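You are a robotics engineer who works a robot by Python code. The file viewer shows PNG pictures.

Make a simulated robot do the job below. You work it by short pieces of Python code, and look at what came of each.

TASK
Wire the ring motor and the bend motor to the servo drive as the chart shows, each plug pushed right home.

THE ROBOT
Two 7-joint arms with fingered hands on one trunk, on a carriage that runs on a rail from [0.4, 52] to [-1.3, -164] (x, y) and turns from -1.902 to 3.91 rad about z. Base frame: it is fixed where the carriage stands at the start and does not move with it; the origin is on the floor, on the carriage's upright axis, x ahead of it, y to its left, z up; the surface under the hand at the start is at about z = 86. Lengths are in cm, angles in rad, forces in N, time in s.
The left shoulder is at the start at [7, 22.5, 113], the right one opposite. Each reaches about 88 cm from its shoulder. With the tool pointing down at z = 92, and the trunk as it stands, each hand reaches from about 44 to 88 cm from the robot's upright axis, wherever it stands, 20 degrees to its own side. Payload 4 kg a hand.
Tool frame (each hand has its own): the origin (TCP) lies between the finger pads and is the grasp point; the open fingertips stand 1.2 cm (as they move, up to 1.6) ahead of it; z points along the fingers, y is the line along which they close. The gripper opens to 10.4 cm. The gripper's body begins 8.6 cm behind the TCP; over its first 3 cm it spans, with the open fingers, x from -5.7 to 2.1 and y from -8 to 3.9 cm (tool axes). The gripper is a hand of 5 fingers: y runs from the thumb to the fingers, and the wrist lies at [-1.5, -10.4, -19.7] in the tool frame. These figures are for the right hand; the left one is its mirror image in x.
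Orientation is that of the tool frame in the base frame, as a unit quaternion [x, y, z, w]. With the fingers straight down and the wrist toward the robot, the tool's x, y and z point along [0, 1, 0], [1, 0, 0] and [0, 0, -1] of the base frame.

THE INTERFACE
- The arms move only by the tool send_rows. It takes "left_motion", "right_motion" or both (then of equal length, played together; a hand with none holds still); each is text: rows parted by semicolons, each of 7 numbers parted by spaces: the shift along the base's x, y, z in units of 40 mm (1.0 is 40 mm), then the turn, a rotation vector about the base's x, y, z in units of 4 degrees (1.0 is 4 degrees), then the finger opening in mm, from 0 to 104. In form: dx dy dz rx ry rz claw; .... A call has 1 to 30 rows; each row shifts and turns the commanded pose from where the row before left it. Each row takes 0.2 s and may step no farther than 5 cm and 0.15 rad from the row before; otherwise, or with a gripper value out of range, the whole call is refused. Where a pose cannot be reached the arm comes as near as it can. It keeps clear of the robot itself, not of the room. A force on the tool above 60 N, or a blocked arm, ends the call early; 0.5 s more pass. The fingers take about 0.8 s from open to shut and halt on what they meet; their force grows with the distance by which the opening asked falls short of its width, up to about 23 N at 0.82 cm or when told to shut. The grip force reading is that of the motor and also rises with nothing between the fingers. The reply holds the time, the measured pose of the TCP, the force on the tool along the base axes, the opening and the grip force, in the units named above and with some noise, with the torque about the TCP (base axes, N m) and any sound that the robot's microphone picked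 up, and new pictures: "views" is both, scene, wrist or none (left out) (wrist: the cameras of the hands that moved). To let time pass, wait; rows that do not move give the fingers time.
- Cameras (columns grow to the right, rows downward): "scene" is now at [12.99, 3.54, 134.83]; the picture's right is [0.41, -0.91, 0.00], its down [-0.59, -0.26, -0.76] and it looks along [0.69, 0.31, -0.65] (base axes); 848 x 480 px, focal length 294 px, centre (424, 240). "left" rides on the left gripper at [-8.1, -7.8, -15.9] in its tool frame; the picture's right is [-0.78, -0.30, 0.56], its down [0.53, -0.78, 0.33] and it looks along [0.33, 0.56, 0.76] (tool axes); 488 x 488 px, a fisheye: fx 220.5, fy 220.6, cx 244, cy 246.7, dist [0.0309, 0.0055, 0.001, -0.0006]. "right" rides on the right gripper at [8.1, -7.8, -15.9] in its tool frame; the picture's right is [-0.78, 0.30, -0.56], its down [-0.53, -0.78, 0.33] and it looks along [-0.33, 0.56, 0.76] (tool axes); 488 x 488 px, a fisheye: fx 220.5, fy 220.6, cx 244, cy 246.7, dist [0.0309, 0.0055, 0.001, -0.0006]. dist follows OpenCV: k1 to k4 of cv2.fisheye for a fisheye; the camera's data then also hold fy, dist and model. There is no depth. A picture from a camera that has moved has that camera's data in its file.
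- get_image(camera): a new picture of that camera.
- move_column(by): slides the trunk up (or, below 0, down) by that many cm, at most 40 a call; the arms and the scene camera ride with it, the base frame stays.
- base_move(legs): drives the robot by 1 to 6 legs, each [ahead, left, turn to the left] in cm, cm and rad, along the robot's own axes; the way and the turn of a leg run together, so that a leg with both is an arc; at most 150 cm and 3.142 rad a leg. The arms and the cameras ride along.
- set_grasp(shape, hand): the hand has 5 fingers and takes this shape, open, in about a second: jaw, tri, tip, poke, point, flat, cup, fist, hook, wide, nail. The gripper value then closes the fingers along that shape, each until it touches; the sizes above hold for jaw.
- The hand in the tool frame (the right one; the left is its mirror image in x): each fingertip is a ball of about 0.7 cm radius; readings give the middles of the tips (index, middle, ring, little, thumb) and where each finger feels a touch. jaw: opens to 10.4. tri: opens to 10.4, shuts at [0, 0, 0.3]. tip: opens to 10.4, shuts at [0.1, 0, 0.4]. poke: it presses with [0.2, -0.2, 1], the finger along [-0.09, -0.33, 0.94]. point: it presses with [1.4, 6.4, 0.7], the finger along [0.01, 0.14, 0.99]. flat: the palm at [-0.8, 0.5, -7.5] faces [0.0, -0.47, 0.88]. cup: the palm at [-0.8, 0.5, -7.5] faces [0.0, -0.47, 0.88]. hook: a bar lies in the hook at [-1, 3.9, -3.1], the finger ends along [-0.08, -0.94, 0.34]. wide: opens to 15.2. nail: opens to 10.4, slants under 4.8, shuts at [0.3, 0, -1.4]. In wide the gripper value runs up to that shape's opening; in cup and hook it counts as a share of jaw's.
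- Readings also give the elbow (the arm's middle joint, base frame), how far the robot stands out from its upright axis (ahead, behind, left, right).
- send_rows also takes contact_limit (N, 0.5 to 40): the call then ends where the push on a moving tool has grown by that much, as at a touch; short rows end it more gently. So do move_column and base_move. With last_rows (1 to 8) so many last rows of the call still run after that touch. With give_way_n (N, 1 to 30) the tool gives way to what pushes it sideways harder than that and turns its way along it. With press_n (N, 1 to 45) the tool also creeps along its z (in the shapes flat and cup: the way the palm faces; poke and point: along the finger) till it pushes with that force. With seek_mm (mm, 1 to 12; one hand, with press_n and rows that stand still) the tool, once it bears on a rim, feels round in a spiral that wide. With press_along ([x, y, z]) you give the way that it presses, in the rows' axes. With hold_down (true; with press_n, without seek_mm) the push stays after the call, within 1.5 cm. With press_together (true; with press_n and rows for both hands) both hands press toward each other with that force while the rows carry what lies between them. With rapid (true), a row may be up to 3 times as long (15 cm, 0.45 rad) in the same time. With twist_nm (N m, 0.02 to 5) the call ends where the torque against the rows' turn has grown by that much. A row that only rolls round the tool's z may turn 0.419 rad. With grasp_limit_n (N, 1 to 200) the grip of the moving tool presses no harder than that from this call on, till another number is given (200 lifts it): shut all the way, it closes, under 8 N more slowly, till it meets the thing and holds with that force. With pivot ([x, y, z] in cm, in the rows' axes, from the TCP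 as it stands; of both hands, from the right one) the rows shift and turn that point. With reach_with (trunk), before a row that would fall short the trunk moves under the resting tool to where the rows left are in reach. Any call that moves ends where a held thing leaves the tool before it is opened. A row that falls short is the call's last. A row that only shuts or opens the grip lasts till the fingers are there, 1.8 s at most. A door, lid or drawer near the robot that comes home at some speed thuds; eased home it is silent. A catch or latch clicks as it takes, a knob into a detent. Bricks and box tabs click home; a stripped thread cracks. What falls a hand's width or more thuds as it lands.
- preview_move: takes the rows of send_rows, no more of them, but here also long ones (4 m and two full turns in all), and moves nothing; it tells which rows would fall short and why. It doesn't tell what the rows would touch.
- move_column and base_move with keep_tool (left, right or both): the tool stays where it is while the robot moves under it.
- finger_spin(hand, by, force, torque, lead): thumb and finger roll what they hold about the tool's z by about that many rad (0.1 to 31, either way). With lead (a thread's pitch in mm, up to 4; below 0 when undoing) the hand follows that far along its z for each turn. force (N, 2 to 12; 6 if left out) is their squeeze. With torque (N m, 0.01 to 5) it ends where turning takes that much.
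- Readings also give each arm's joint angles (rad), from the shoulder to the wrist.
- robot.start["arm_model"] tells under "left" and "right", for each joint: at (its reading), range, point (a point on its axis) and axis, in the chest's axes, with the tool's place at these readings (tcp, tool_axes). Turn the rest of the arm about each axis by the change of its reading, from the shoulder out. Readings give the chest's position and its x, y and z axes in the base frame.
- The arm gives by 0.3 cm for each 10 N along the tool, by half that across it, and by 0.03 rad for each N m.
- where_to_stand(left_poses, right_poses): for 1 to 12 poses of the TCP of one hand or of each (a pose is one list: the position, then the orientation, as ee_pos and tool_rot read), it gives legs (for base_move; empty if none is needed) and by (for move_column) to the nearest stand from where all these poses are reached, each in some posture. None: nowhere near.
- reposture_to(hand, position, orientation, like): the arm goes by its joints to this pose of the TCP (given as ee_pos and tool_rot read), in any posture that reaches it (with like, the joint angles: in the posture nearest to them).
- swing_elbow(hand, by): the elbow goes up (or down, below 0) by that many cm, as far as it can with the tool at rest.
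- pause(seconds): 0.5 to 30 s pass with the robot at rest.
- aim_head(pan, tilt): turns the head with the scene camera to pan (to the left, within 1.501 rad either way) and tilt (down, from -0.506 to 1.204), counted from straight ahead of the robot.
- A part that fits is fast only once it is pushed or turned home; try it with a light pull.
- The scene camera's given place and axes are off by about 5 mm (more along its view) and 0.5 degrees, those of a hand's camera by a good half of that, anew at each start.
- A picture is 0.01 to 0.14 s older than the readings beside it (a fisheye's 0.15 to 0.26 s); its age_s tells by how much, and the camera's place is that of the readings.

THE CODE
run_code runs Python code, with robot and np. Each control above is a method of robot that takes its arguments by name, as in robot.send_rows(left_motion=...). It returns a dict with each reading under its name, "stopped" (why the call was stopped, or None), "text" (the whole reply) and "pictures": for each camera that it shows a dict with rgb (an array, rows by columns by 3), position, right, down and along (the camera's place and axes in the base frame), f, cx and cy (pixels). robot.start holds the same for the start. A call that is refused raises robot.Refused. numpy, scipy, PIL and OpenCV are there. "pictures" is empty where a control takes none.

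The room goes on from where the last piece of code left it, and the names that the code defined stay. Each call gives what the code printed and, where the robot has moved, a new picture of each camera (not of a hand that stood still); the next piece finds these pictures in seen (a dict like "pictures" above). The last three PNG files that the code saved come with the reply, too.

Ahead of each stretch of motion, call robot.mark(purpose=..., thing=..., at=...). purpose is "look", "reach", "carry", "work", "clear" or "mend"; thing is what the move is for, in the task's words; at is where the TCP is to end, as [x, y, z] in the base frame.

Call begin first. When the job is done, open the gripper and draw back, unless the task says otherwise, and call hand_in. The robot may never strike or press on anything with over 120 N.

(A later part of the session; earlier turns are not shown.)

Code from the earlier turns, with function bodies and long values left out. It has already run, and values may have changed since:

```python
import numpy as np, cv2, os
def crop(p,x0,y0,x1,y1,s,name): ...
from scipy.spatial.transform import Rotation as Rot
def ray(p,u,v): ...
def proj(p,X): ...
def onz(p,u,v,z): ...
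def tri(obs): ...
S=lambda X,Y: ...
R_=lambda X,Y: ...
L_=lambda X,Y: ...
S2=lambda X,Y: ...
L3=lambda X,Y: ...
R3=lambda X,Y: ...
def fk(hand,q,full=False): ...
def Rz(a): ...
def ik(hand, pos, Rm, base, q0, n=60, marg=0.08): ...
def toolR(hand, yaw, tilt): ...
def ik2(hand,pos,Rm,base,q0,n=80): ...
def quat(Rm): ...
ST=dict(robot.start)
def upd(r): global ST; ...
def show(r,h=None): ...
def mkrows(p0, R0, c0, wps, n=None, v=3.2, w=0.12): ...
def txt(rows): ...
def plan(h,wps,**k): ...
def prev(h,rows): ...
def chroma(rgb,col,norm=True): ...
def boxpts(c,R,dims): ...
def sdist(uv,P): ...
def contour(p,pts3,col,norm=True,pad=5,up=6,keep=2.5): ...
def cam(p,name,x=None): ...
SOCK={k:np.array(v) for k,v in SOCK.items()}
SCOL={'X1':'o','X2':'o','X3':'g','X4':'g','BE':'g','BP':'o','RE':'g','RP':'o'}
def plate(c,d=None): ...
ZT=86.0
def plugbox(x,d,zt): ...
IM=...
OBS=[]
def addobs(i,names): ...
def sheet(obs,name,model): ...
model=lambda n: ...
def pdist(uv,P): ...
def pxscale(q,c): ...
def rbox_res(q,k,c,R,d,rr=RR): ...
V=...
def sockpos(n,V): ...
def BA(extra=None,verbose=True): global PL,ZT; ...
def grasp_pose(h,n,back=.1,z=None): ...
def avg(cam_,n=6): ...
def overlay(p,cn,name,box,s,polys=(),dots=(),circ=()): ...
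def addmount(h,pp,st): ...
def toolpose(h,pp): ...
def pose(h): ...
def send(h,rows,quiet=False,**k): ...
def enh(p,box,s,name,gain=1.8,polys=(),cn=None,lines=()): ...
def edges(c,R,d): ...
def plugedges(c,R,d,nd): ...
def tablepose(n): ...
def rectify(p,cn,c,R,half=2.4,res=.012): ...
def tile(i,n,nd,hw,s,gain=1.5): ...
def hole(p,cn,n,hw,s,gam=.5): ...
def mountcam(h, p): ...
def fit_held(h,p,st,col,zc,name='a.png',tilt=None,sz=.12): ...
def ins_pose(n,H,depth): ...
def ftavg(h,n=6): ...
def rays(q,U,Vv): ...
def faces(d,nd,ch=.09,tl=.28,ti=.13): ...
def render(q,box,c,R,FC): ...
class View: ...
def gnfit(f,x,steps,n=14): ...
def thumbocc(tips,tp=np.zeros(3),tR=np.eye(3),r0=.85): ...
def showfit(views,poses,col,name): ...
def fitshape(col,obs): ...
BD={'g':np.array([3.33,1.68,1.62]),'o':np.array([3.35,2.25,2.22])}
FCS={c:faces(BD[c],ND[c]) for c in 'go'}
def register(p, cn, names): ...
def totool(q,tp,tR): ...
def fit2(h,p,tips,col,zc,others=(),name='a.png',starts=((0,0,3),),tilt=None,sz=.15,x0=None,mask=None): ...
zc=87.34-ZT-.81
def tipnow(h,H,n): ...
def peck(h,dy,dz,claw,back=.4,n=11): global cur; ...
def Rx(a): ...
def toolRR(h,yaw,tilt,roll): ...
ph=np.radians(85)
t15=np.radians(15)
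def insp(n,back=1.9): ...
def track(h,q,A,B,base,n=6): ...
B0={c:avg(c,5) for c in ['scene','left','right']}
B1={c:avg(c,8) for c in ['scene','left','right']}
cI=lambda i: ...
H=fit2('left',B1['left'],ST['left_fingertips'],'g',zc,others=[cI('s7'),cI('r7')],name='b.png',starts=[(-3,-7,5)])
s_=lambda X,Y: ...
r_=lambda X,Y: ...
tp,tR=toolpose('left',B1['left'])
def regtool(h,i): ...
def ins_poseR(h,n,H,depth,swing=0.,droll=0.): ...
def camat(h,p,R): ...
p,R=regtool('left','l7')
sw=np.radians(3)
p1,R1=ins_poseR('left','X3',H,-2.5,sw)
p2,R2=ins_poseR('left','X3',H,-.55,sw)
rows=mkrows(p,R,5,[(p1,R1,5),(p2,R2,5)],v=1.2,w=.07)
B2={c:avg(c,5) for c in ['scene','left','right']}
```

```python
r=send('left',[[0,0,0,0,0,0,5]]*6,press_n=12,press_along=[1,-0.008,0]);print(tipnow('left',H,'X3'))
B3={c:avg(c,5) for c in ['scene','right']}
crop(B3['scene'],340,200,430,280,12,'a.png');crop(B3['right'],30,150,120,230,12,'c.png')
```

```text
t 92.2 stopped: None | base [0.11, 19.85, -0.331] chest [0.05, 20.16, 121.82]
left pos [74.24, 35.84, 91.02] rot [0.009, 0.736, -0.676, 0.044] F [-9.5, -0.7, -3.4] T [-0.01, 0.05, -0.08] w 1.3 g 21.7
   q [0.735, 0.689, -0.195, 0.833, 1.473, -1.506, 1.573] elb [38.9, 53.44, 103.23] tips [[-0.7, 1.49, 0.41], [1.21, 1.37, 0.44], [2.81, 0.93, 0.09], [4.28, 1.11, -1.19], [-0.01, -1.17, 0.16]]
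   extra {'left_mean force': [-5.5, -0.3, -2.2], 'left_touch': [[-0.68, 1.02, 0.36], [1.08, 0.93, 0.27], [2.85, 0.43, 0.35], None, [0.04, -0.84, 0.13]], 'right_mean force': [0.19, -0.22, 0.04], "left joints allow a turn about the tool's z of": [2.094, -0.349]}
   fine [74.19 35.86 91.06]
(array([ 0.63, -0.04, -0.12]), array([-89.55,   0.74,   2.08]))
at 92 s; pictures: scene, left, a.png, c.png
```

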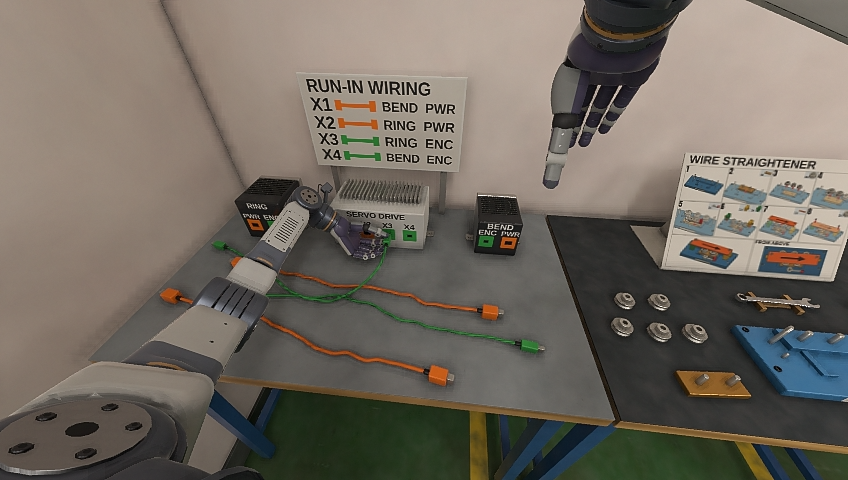

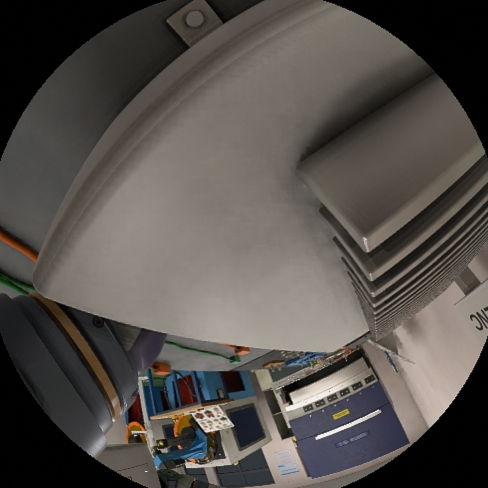

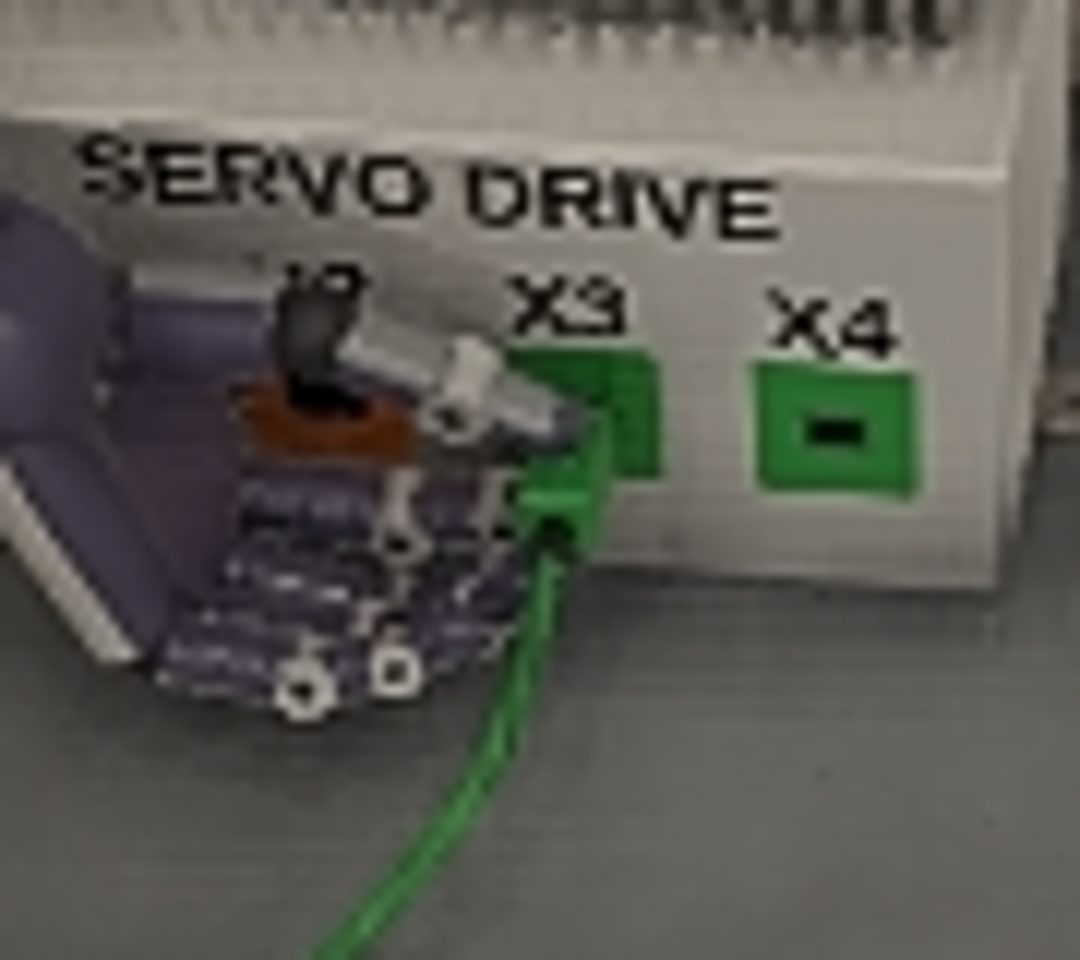

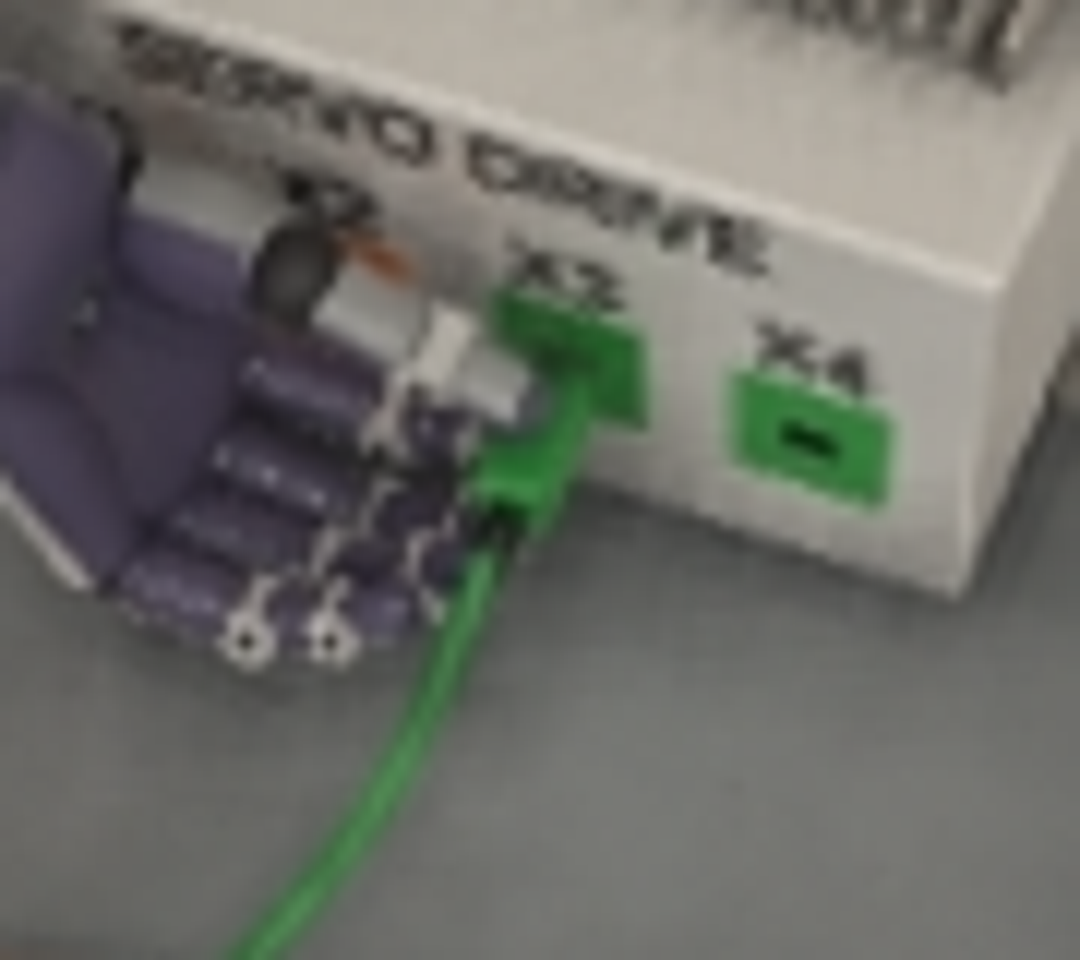

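```python
def fitworld(qs,c0,R0,col,occ,name='a.png',pri=(.4,.2,.2,6,8,6),hide_x=None):
    un=lambda x:(c0+x[:3],Rot.from_rotvec(np.radians(x[3:6])).as_matrix()@R0)
    x=np.zeros(6);vs=[View(q,*un(x),col,FCS[col],occ=occ,sy=.6,sc=1.1) for q in qs]
    f=lambda x:np.concatenate([v.res(*un(x)) for v in vs]+[x/np.array(pri)])
    for _ in range(3):
        x,cst,sd=gnfit(f,x,np.array([.05,.05,.05,2,2,2.]),8)
        for v in vs:v.setbg(*un(x))
    c,R=un(x);print('x',x,'+-',sd);showfit(vs,[(c,R)]*len(vs),col,name);return c,R
for B,nm in((B2,'a.png'),(B3,'b.png')):
    qs=[register(B['scene'],'scene',['X4','BE','BP'])[0],register(B['right'],'right',['X4','BE','BP'])[0]]
    if B is B2: tp,tR=toolpose('left',B2['left'])
    else: tp,tR=pose('left')
    c,Rp=fitworld(qs,tp+tR@H[0]-[.1,0,0],tR@H[1],'g',thumbocc(ST['left_fingertips'],tp,tR,.8)+[(SOCK['X3']+[-.4,0,0],1.2)],nm)
    print('centre',c-SOCK['X3'],'tip',c+Rp[:,0]*2.95-SOCK['X3'],'rear',c-Rp[:,0]*1.67-SOCK['X3'],Rot.from_matrix(Rp).as_euler('xyz',degrees=True))
```

```text
x [-0.17  0.09 -0.    0.07  0.22  1.22] +- [0.13 0.07 0.16 3.22 4.23 2.22]
centre [-2.96 -0.05 -0.07] tip [-0.02  0.14 -0.1 ] rear [-4.63 -0.15 -0.05] [-89.6    0.61   3.61]
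x [-0.26  0.08 -0.04  1.34 -0.86  0.77] +- [0.11 0.06 0.14 2.61 3.82 2.18]
centre [-2.68 -0.07 -0.12] tip [ 0.27  0.08 -0.11] rear [-4.35 -0.15 -0.13] [-88.24  -0.18   2.86]
at 92 s; pictures: a.png, b.png
```

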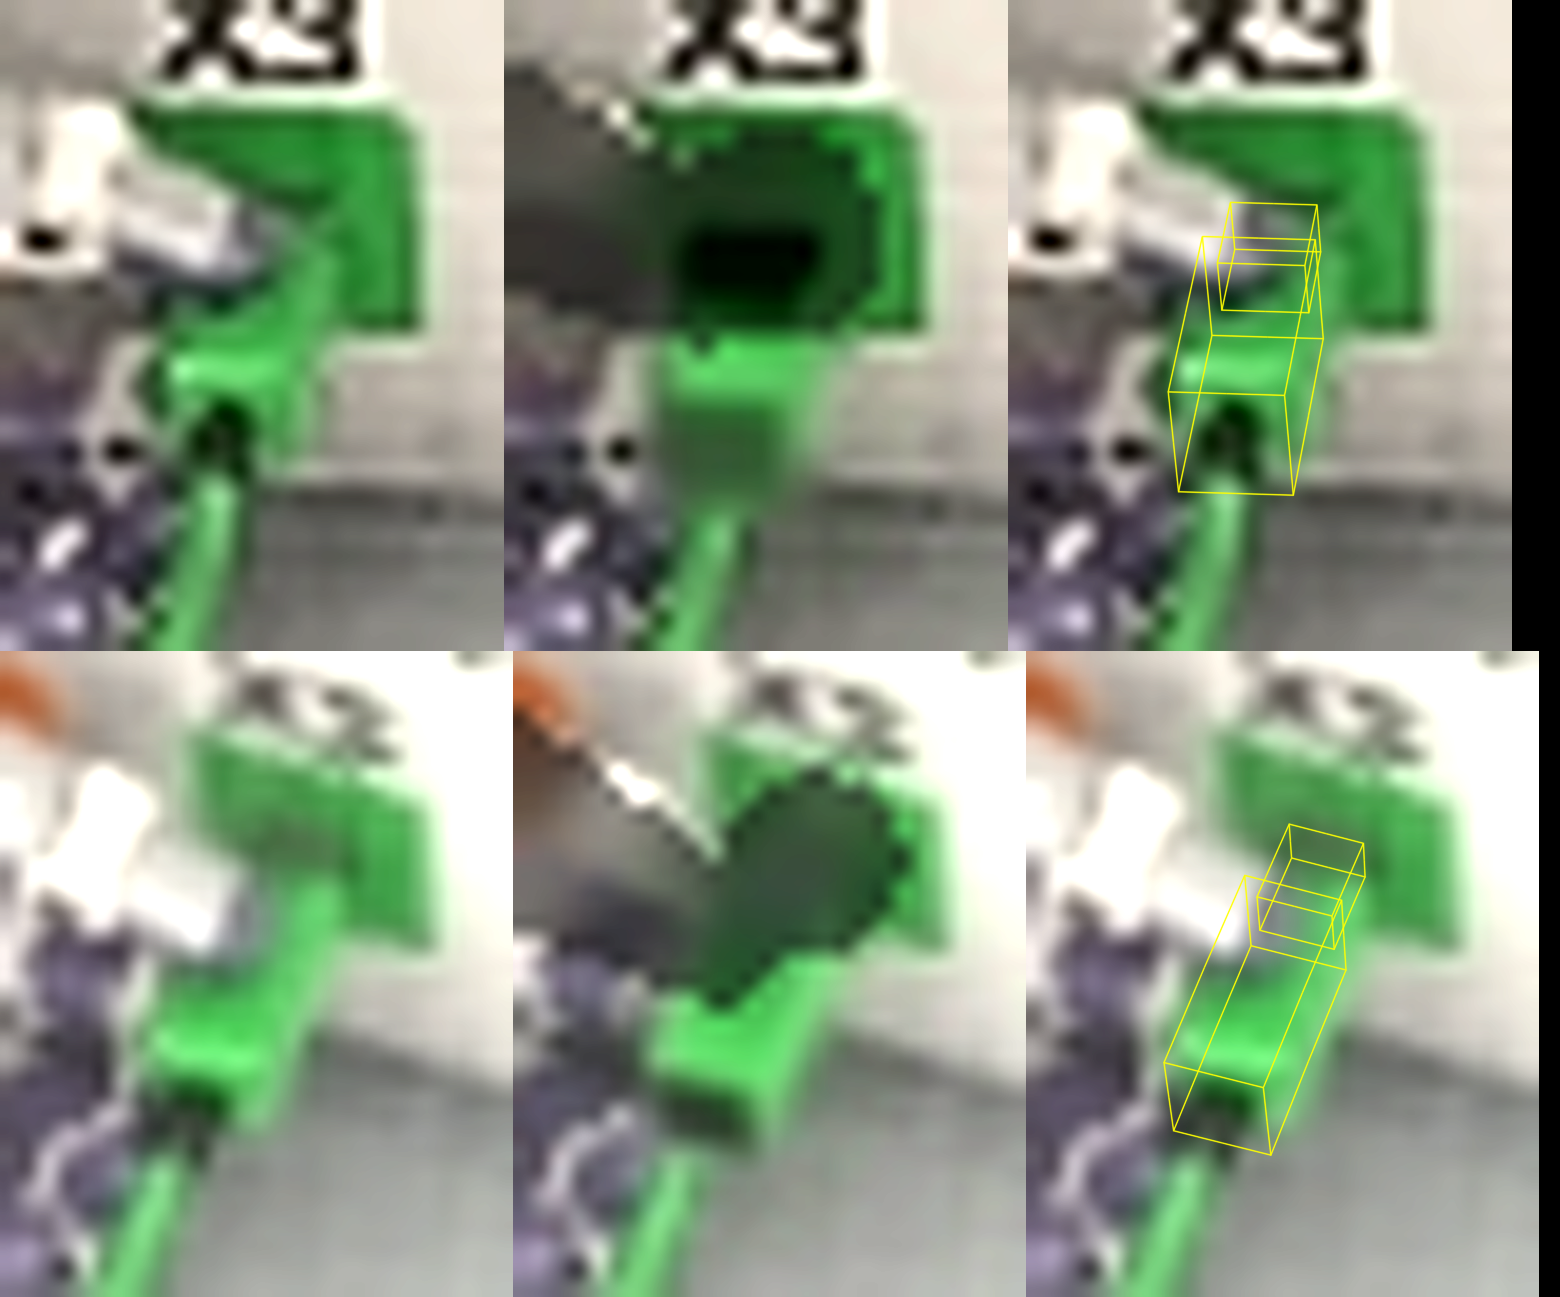

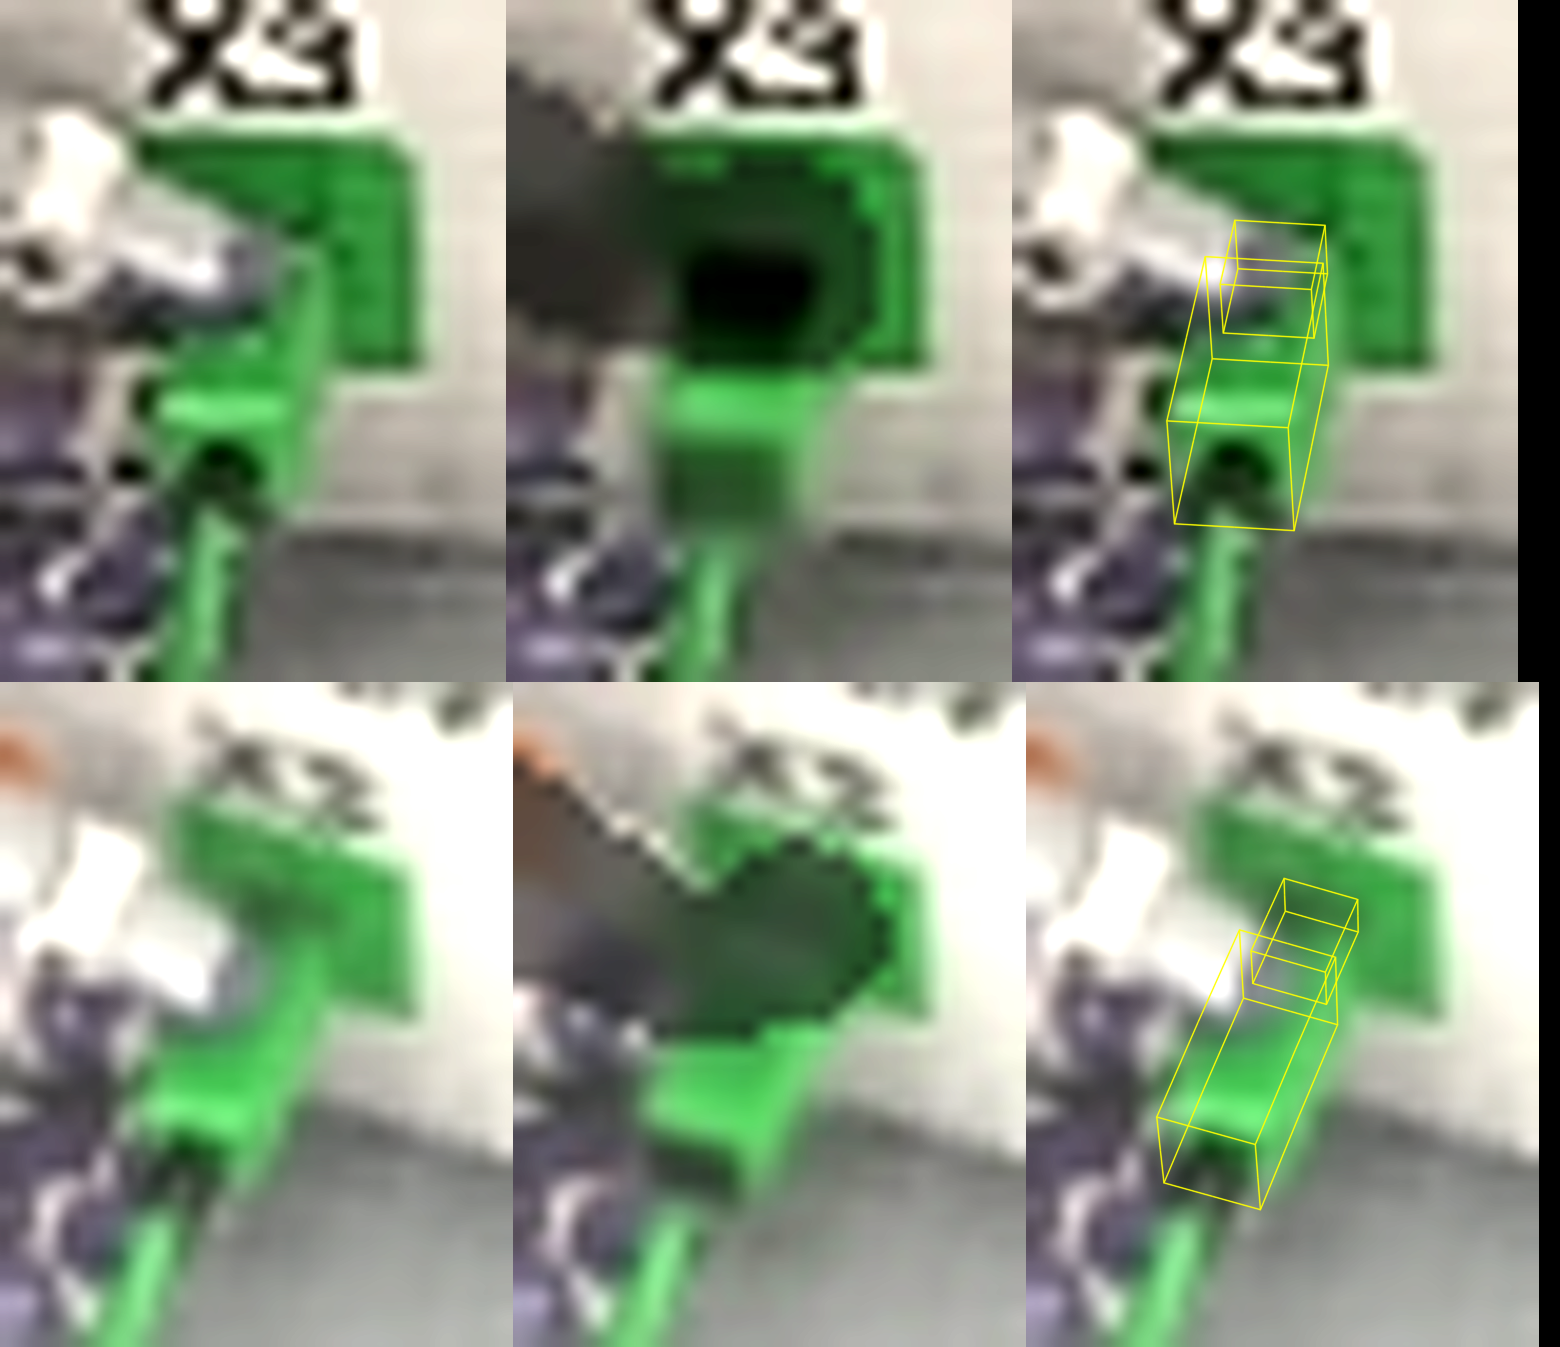

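```python
r=send('left',[[0,0,-.1/4,0,0,0,5]]*2+[[0,0,0,0,0,0,5]]*6,press_n=14,press_along=[1,-0.008,0]);print(tipnow('left',H,'X3'))
```

```text
t 93.9 stopped: None | base [0.11, 19.85, -0.331] chest [-0.09, 20.12, 121.76]
left pos [74.38, 35.77, 91.05] rot [0.011, 0.735, -0.676, 0.044] F [-12.3, -0.2, -0.7] T [-0.03, 0.01, -0.04] w 1.33 g 22.7
   q [0.752, 0.682, -0.201, 0.803, 1.47, -1.508, 1.553] elb [39.32, 52.94, 103.85] tips [[-0.59, 1.42, 0.38], [1.14, 1.45, 0.32], [2.69, 0.77, -0.02], [4.28, 1.11, -1.19], [0.04, -1.24, 0.19]]
   extra {'left_mean force': [-11.86, 0.24, 0.1], 'left_touch': [[-0.57, 0.99, 0.44], [1.22, 1.06, 0.23], [2.68, 0.4, 0.33], None, [0.06, -0.74, 0.15]], 'right_mean force': [0.01, 0.15, 0.04], "left joints allow a turn about the tool's z of": [2.094, -0.349]}
   fine [74.46 35.88 90.93]
(array([ 0.89, -0.03, -0.24]), array([-89.71,   0.65,   1.86]))
at 94 s; pictures: scene
```

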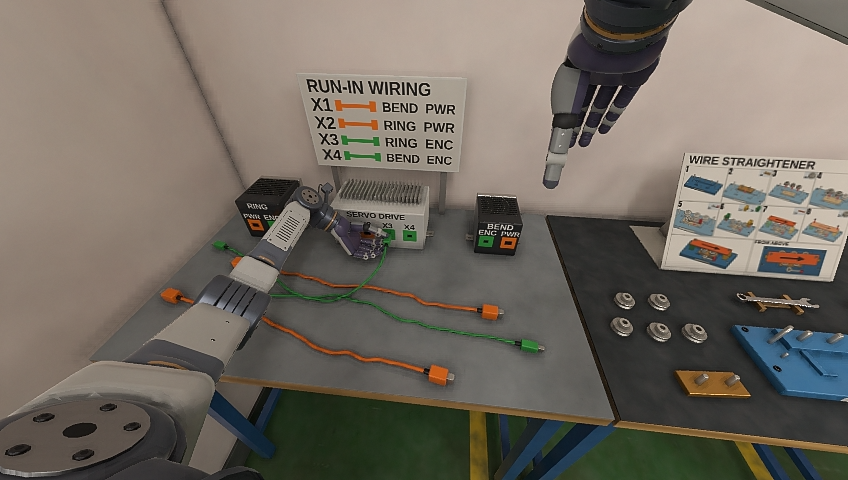

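```python
r=send('left',[[0,0,0,0,0,0,5]]*7,press_n=21,press_along=[1,-0.008,0]);print(tipnow('left',H,'X3'))
B4={c:avg(c,5) for c in ['scene','right']}
crop(B4['scene'],340,200,430,280,12,'a.png');crop(B4['right'],30,150,120,230,12,'c.png')
```

```text
t 95.6 stopped: None | base [0.11, 19.85, -0.331] chest [-0.12, 20.34, 121.73]
left pos [74.83, 35.81, 91.0] rot [0.005, 0.735, -0.676, 0.046] F [-19.2, 0.7, 0.7] T [-0.03, 0.16, 0.52] w 1.26 g 21.7
   q [0.768, 0.675, -0.204, 0.778, 1.463, -1.503, 1.557] elb [39.65, 52.88, 103.86] tips [[-0.51, 1.43, 0.4], [1.09, 1.3, 0.4], [2.69, 0.77, -0.02], [4.28, 1.11, -1.19], [0.04, -1.24, 0.19]]
   extra {'left_mean force': [-16.66, 1.3, 1.07], 'left_touch': [[-0.48, 1.06, 0.4], [1.05, 1.0, 0.25], [2.68, 0.21, 0.2], None, [0.02, -0.83, 0.24]], 'right_mean force': [0.2, 0.02, -0.01], "left joints allow a turn about the tool's z of": [2.094, -0.175], 'heard': 'snap'}
   fine [74.84 35.88 90.91]
(array([ 1.28,  0.02, -0.27]), array([-89.63,   0.95,   2.69]))
at 96 s; pictures: scene, left, a.png, c.png
```

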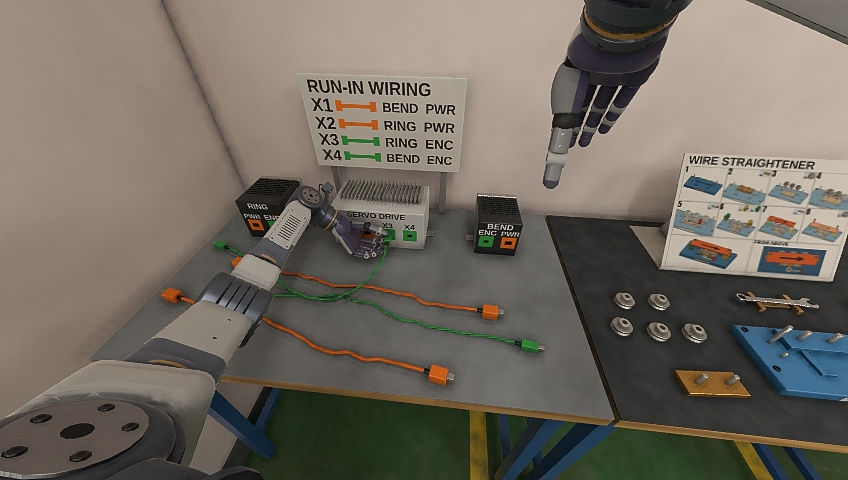

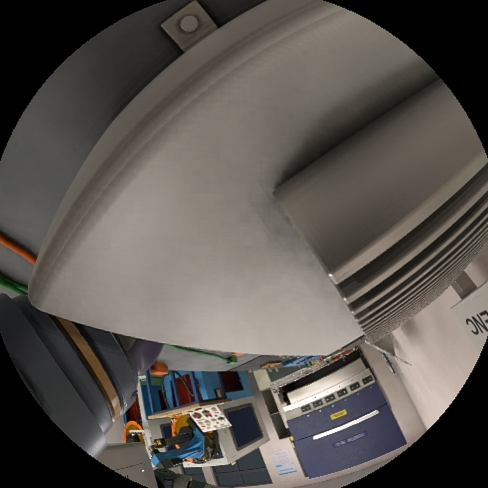

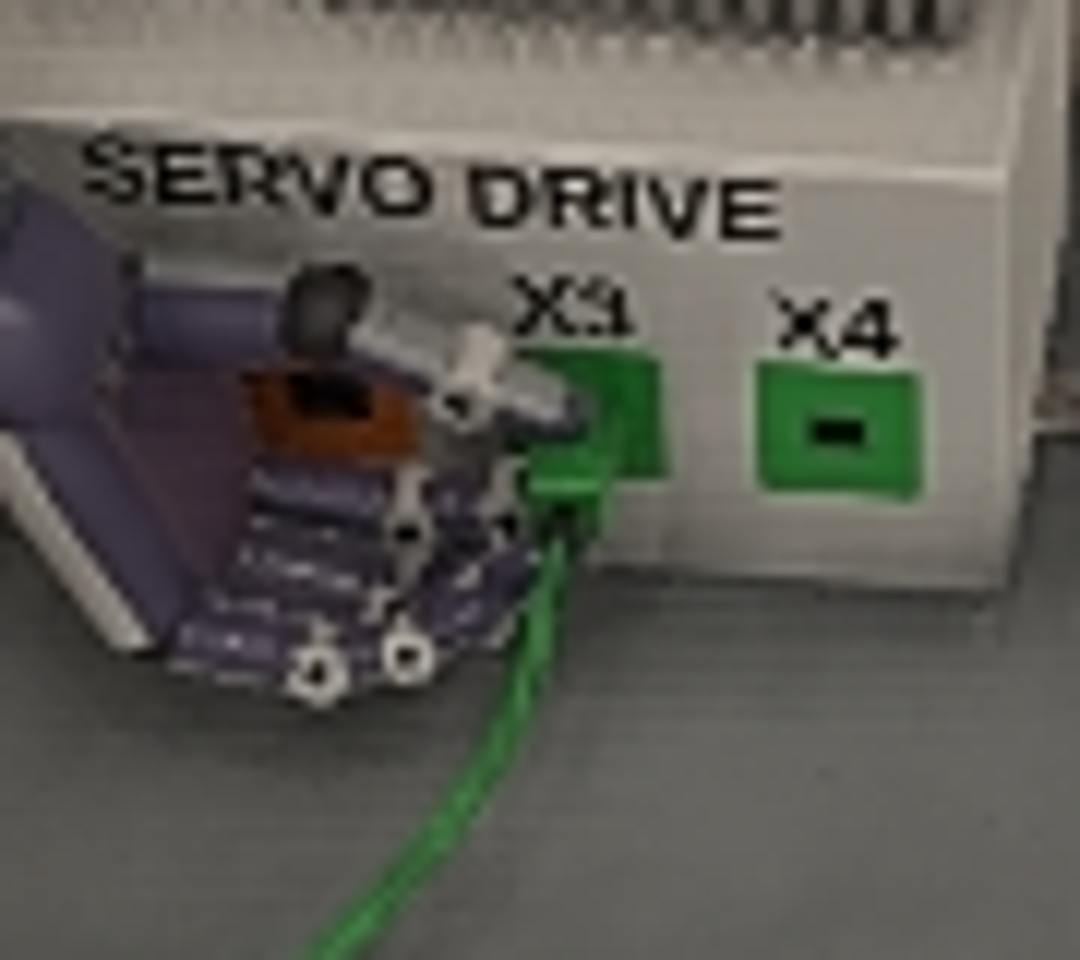

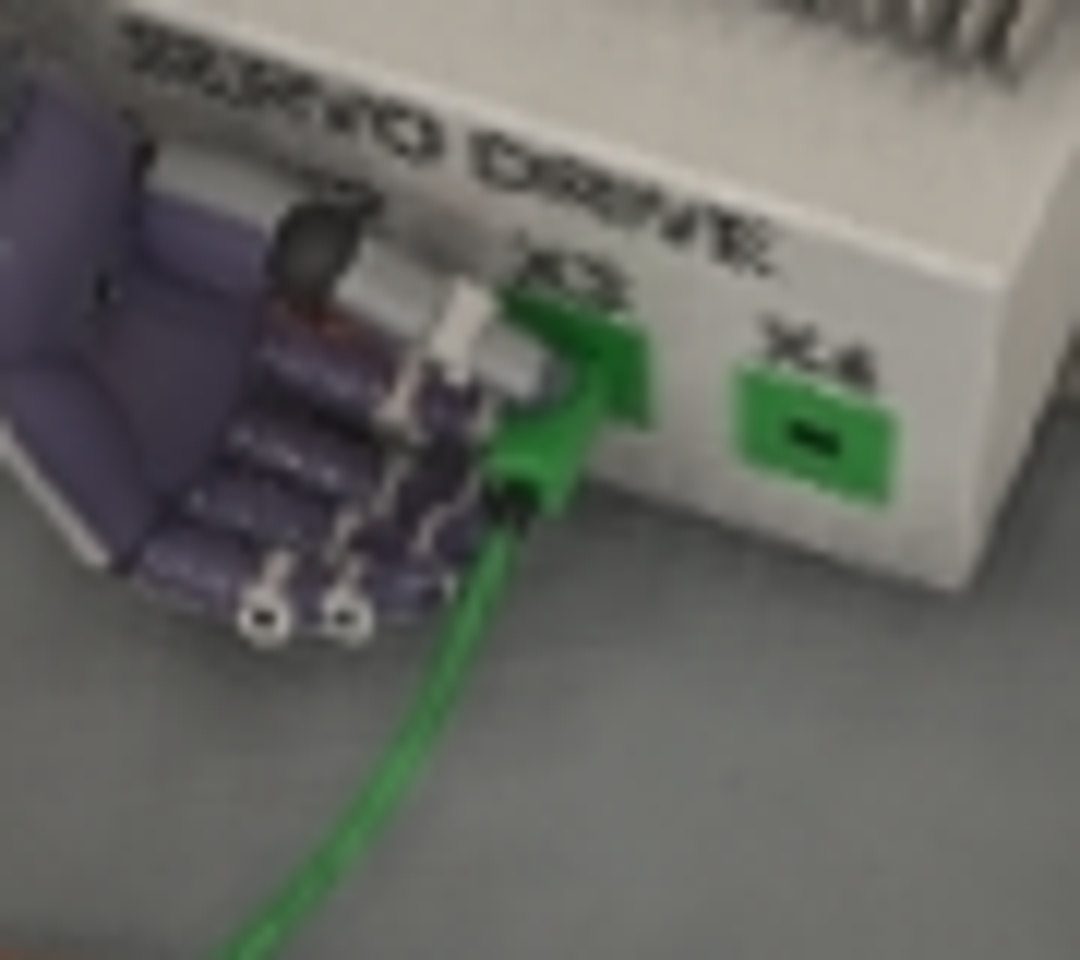

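```python
r=send('left',[[-.25/4,0,0,0,0,0,5]]*2,quiet=True);print(r['left_ft_force'],r['left_torque'],tipnow('left',H,'X3'))
r=send('left',[[0,0,0,0,0,0,5]]*5,press_n=5,press_along=[-1,0.008,0]);print(tipnow('left',H,'X3'))
```

```text
[-6.5, 1.2, 0.7] [-0.04, 0.03, 0.26] (array([ 1.2 , -0.01, -0.15]), array([-89.74,   0.67,   2.63]))
t 97.5 stopped: None | base [0.11, 19.85, -0.331] chest [0.2, 20.23, 121.73]
left pos [74.56, 35.88, 91.0] rot [0.009, 0.734, -0.677, 0.05] F [5.3, -0.4, -0.6] T [0.01, 0.0, -0.02] w 1.31 g 21.8
   q [0.73, 0.689, -0.188, 0.843, 1.473, -1.496, 1.574] elb [38.98, 53.45, 103.41] tips [[-0.56, 1.46, 0.41], [1.01, 1.41, 0.43], [2.78, 0.75, -0.13], [4.28, 1.11, -1.19], [-0.05, -1.28, 0.24]]
   extra {'left_mean force': [2.33, 0.1, 0.06], 'left_touch': [[-0.6, 1.19, 0.43], [1.02, 0.93, 0.37], [2.71, 0.23, 0.29], None, [-0.05, -0.86, 0.22]], 'right_mean force': [-0.04, 0.1, -0.1], "left joints allow a turn about the tool's z of": [2.094, -0.349]}
   fine [74.49 35.76 91.05]
(array([ 0.94, -0.11, -0.09]), array([-89.75,   0.21,   2.61]))
at 98 s; pictures: scene, right, left
```

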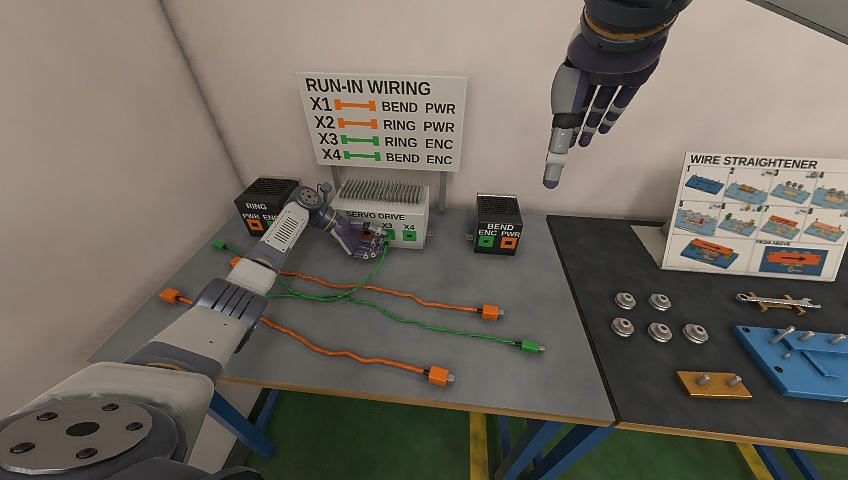

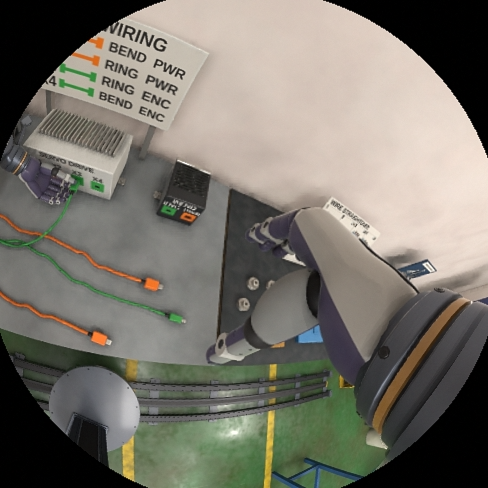

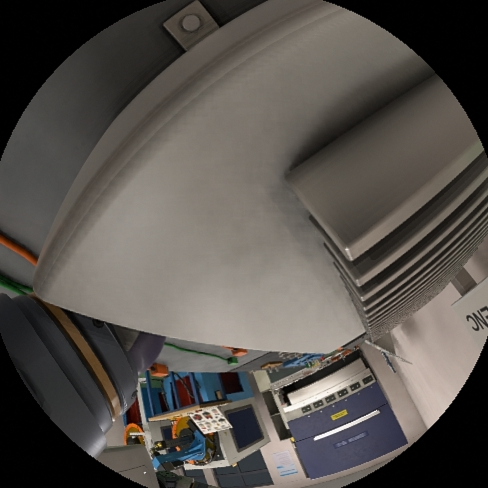

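```python
robot.mark(purpose='clear',thing='green plug in X3',at=[68,38,98])
p,R=pose('left')
rows=np.vstack([[[.15/4,0,0,0,0,0,20],[0,0,0,0,0,0,28],[0,0,0,0,0,0,28]],
  mkrows(p+[.15,0,0],R,28,[(p+[-.6,2.6,.1],R,28),(p+[-3.5,4,3],toolRR('left',0,np.radians(8),np.radians(72)),32),([66,38,98],toolRR('left',-.1,np.radians(14),np.radians(30)),40)],v=2.,w=.13)])
prev('left',rows)
r=send('left',rows)
C0={c:avg(c,8) for c in ['scene','left','right']}
crop(C0['scene'],90,160,450,400,4,'a.png');crop(C0['left'],60,20,420,380,4,'b.png')
```

```text
15 rows: every row is in reach
left fingertips at the last pose, as now bent (base frame): [[66.6, 39.2, 97.0], [65.1, 39.1, 96.8], [63.3, 38.7, 97.2], [61.5, 39.5, 97.6], [65.9, 36.9, 98.5]]
t 101.6 stopped: None | base [0.11, 19.85, -0.331] chest [0.18, 20.32, 122.01]
left pos [65.82, 38.13, 97.97] rot [0.017, 0.959, -0.263, 0.105] F [0.6, 0.6, -0.8] T [0.01, -0.03, -0.02] w 3.78 g 0.1
   q [0.808, 0.958, -0.588, 1.731, 0.953, -1.861, 2.351] elb [37.96, 59.98, 108.92] tips [[-0.57, 2.72, 0.43], [1.09, 2.69, 0.42], [2.63, 2.72, -0.03], [4.31, 2.91, -1.23], [0.04, -2.84, 0.23]]
   extra {"left joints allow a turn about the tool's z of": [1.745, -0.873]}
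   fine [65.86 38.14 97.94]
at 102 s; pictures: scene, left, a.png, b.png
```

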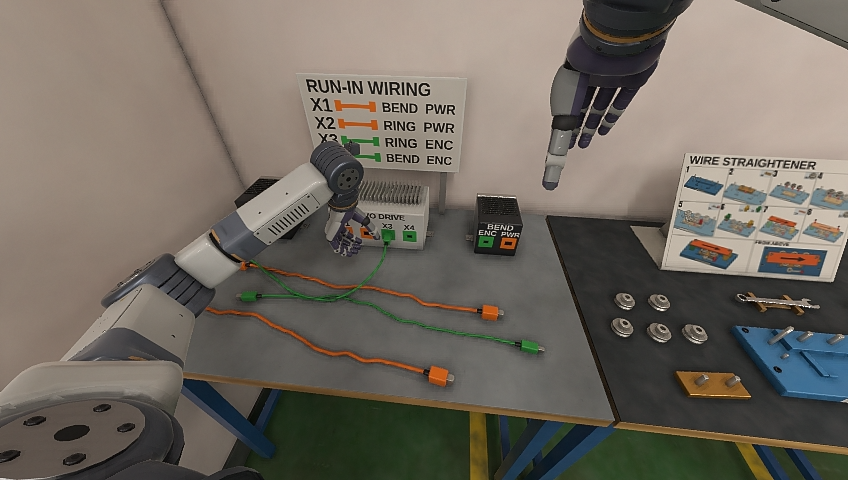

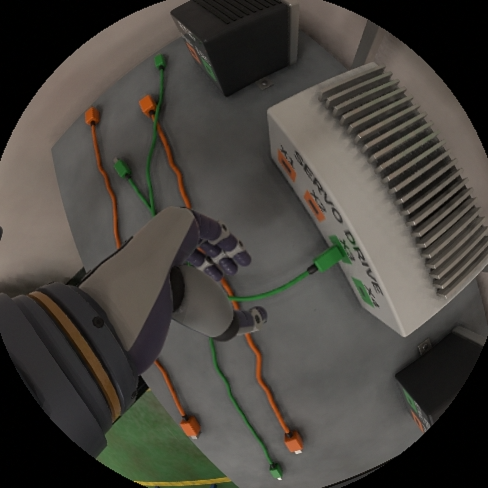

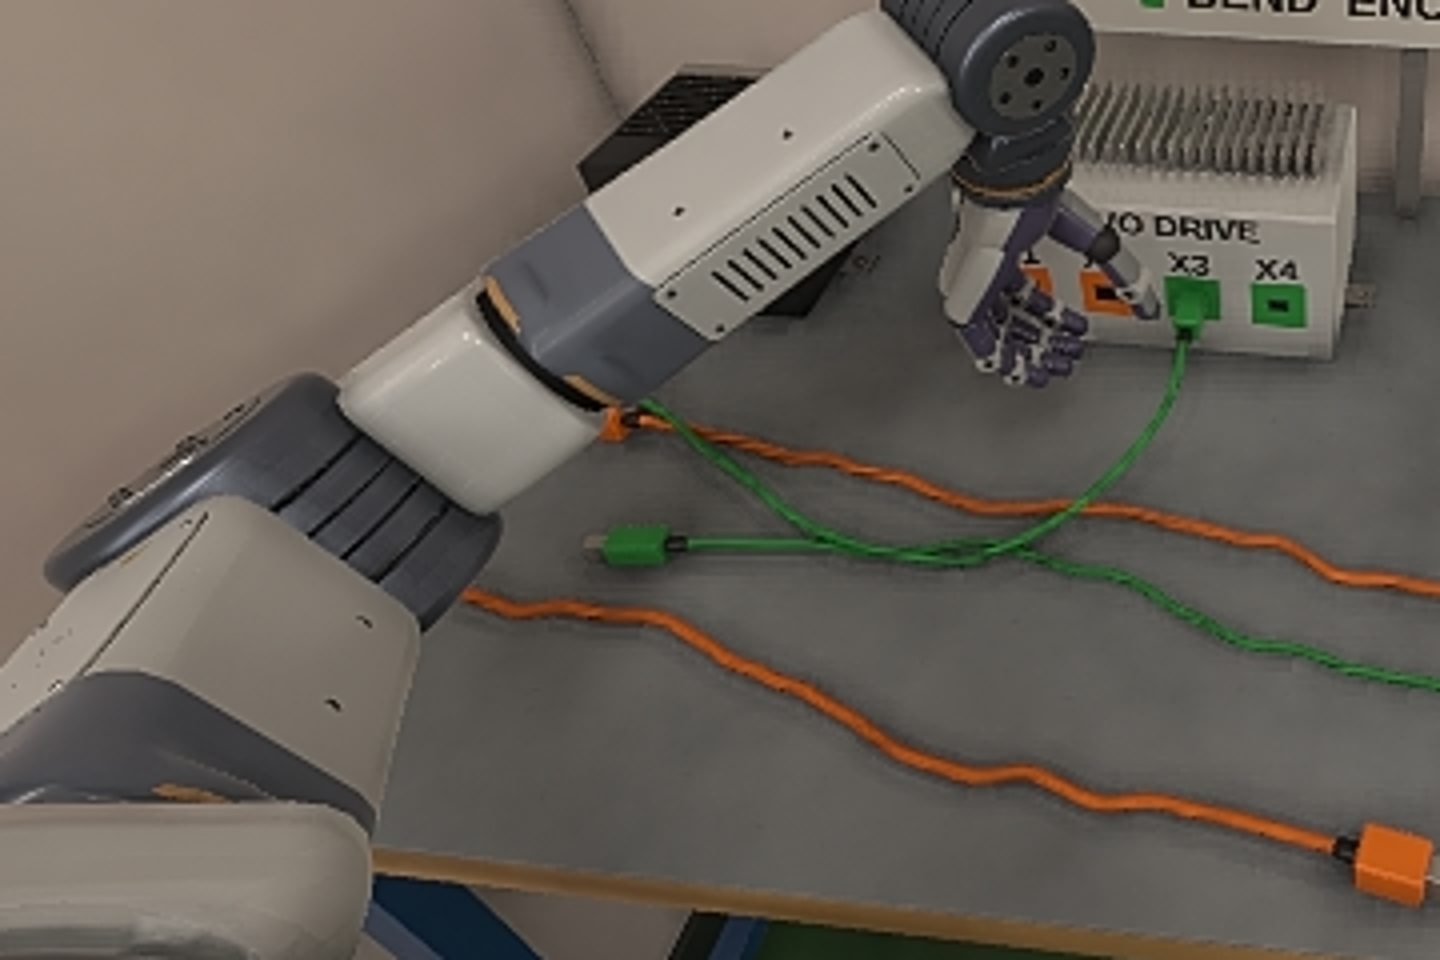

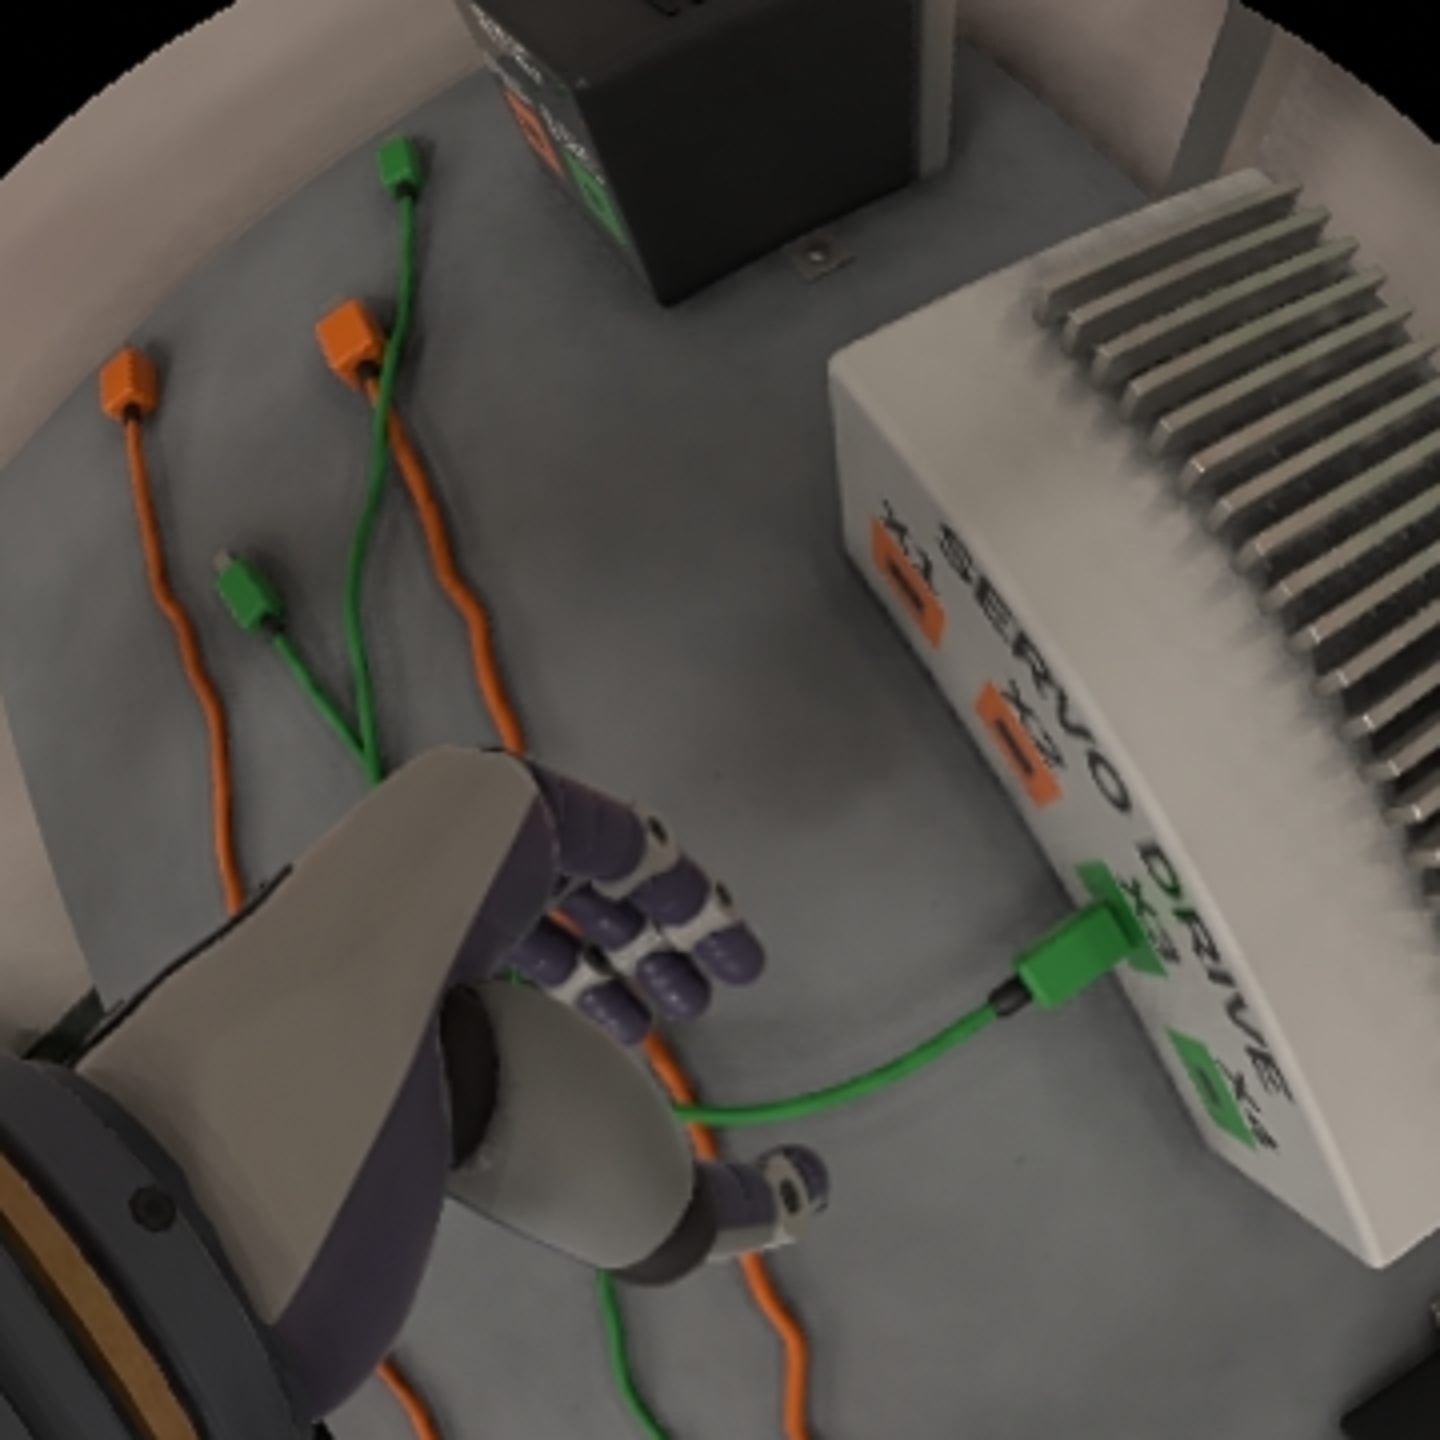

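```python
IM['l8']=('left',C0['left']);addobs('l8','X1 X2 X4 RE RP o2L g2L o1R g2R o2R');BA(verbose=False)
print(V['R'],V['D'],V['B'])
def seated(n,gap=0.):
    s,Rs=sockpos(n,V);return s-Rs[:,0]*(BD[SCOL[n]][0]/2+gap),Rs@Rx(np.pi/2)
q=cI('l8');c0,R0_=seated('X3',.14)
c,Rp=fitworld([q],c0,R0_,'g',[(SOCK['X3']+[.5,0,0],1.0)],'a.png',pri=(.4,.03,.03,2,2,2));print('gap',SOCK['X3'][0]-c[0]-BD['g'][0]/2)
l_=lambda X,Y:(q,60+X/4,20+Y/4)
print('g1L',onz(*l_(399,163),86.8),onz(*l_(407,191),86.8),onz(*l_(409,260),86.3))
for e in[(40,435),(200,280),(330,160),(470,70)]:print('edge',onz(*l_(*e),ZT))
print('g1 cable',[onz(*l_(*e),86.5).round(0) for e in[(390,380),(360,550),(355,680),(375,770)]])
enh(C0['left'],(130,40,200,130),12,'b.png',1.8)
```

```text
miss l8 RE
it 5 cost 1048.0745022269084 5806
[76.88 71.37 90.86  0.  ] [76.53 38.26 90.86 -0.01] [76.24  5.21 90.78 -0.01]
x [ 0.08 -0.04  0.01  1.28  0.7   2.89] +- [0.02 0.02 0.03 1.11 1.5  0.79]
gap 0.05612399959036107
g1L [71.62 83.83 86.8 ] [71.07 81.22 86.8 ] [69.15 76.93 86.3 ]
edge [45.15 88.67 85.93]
edge [58.87 88.33 85.93]
edge [68.72 89.68 85.93]
edge [78.   89.35 85.93]
g1 cable [array([65., 70., 86.]), array([61., 63., 86.]), array([58., 58., 86.]), array([57., 54., 86.])]
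at 102 s; pictures: a.png, b.png
```

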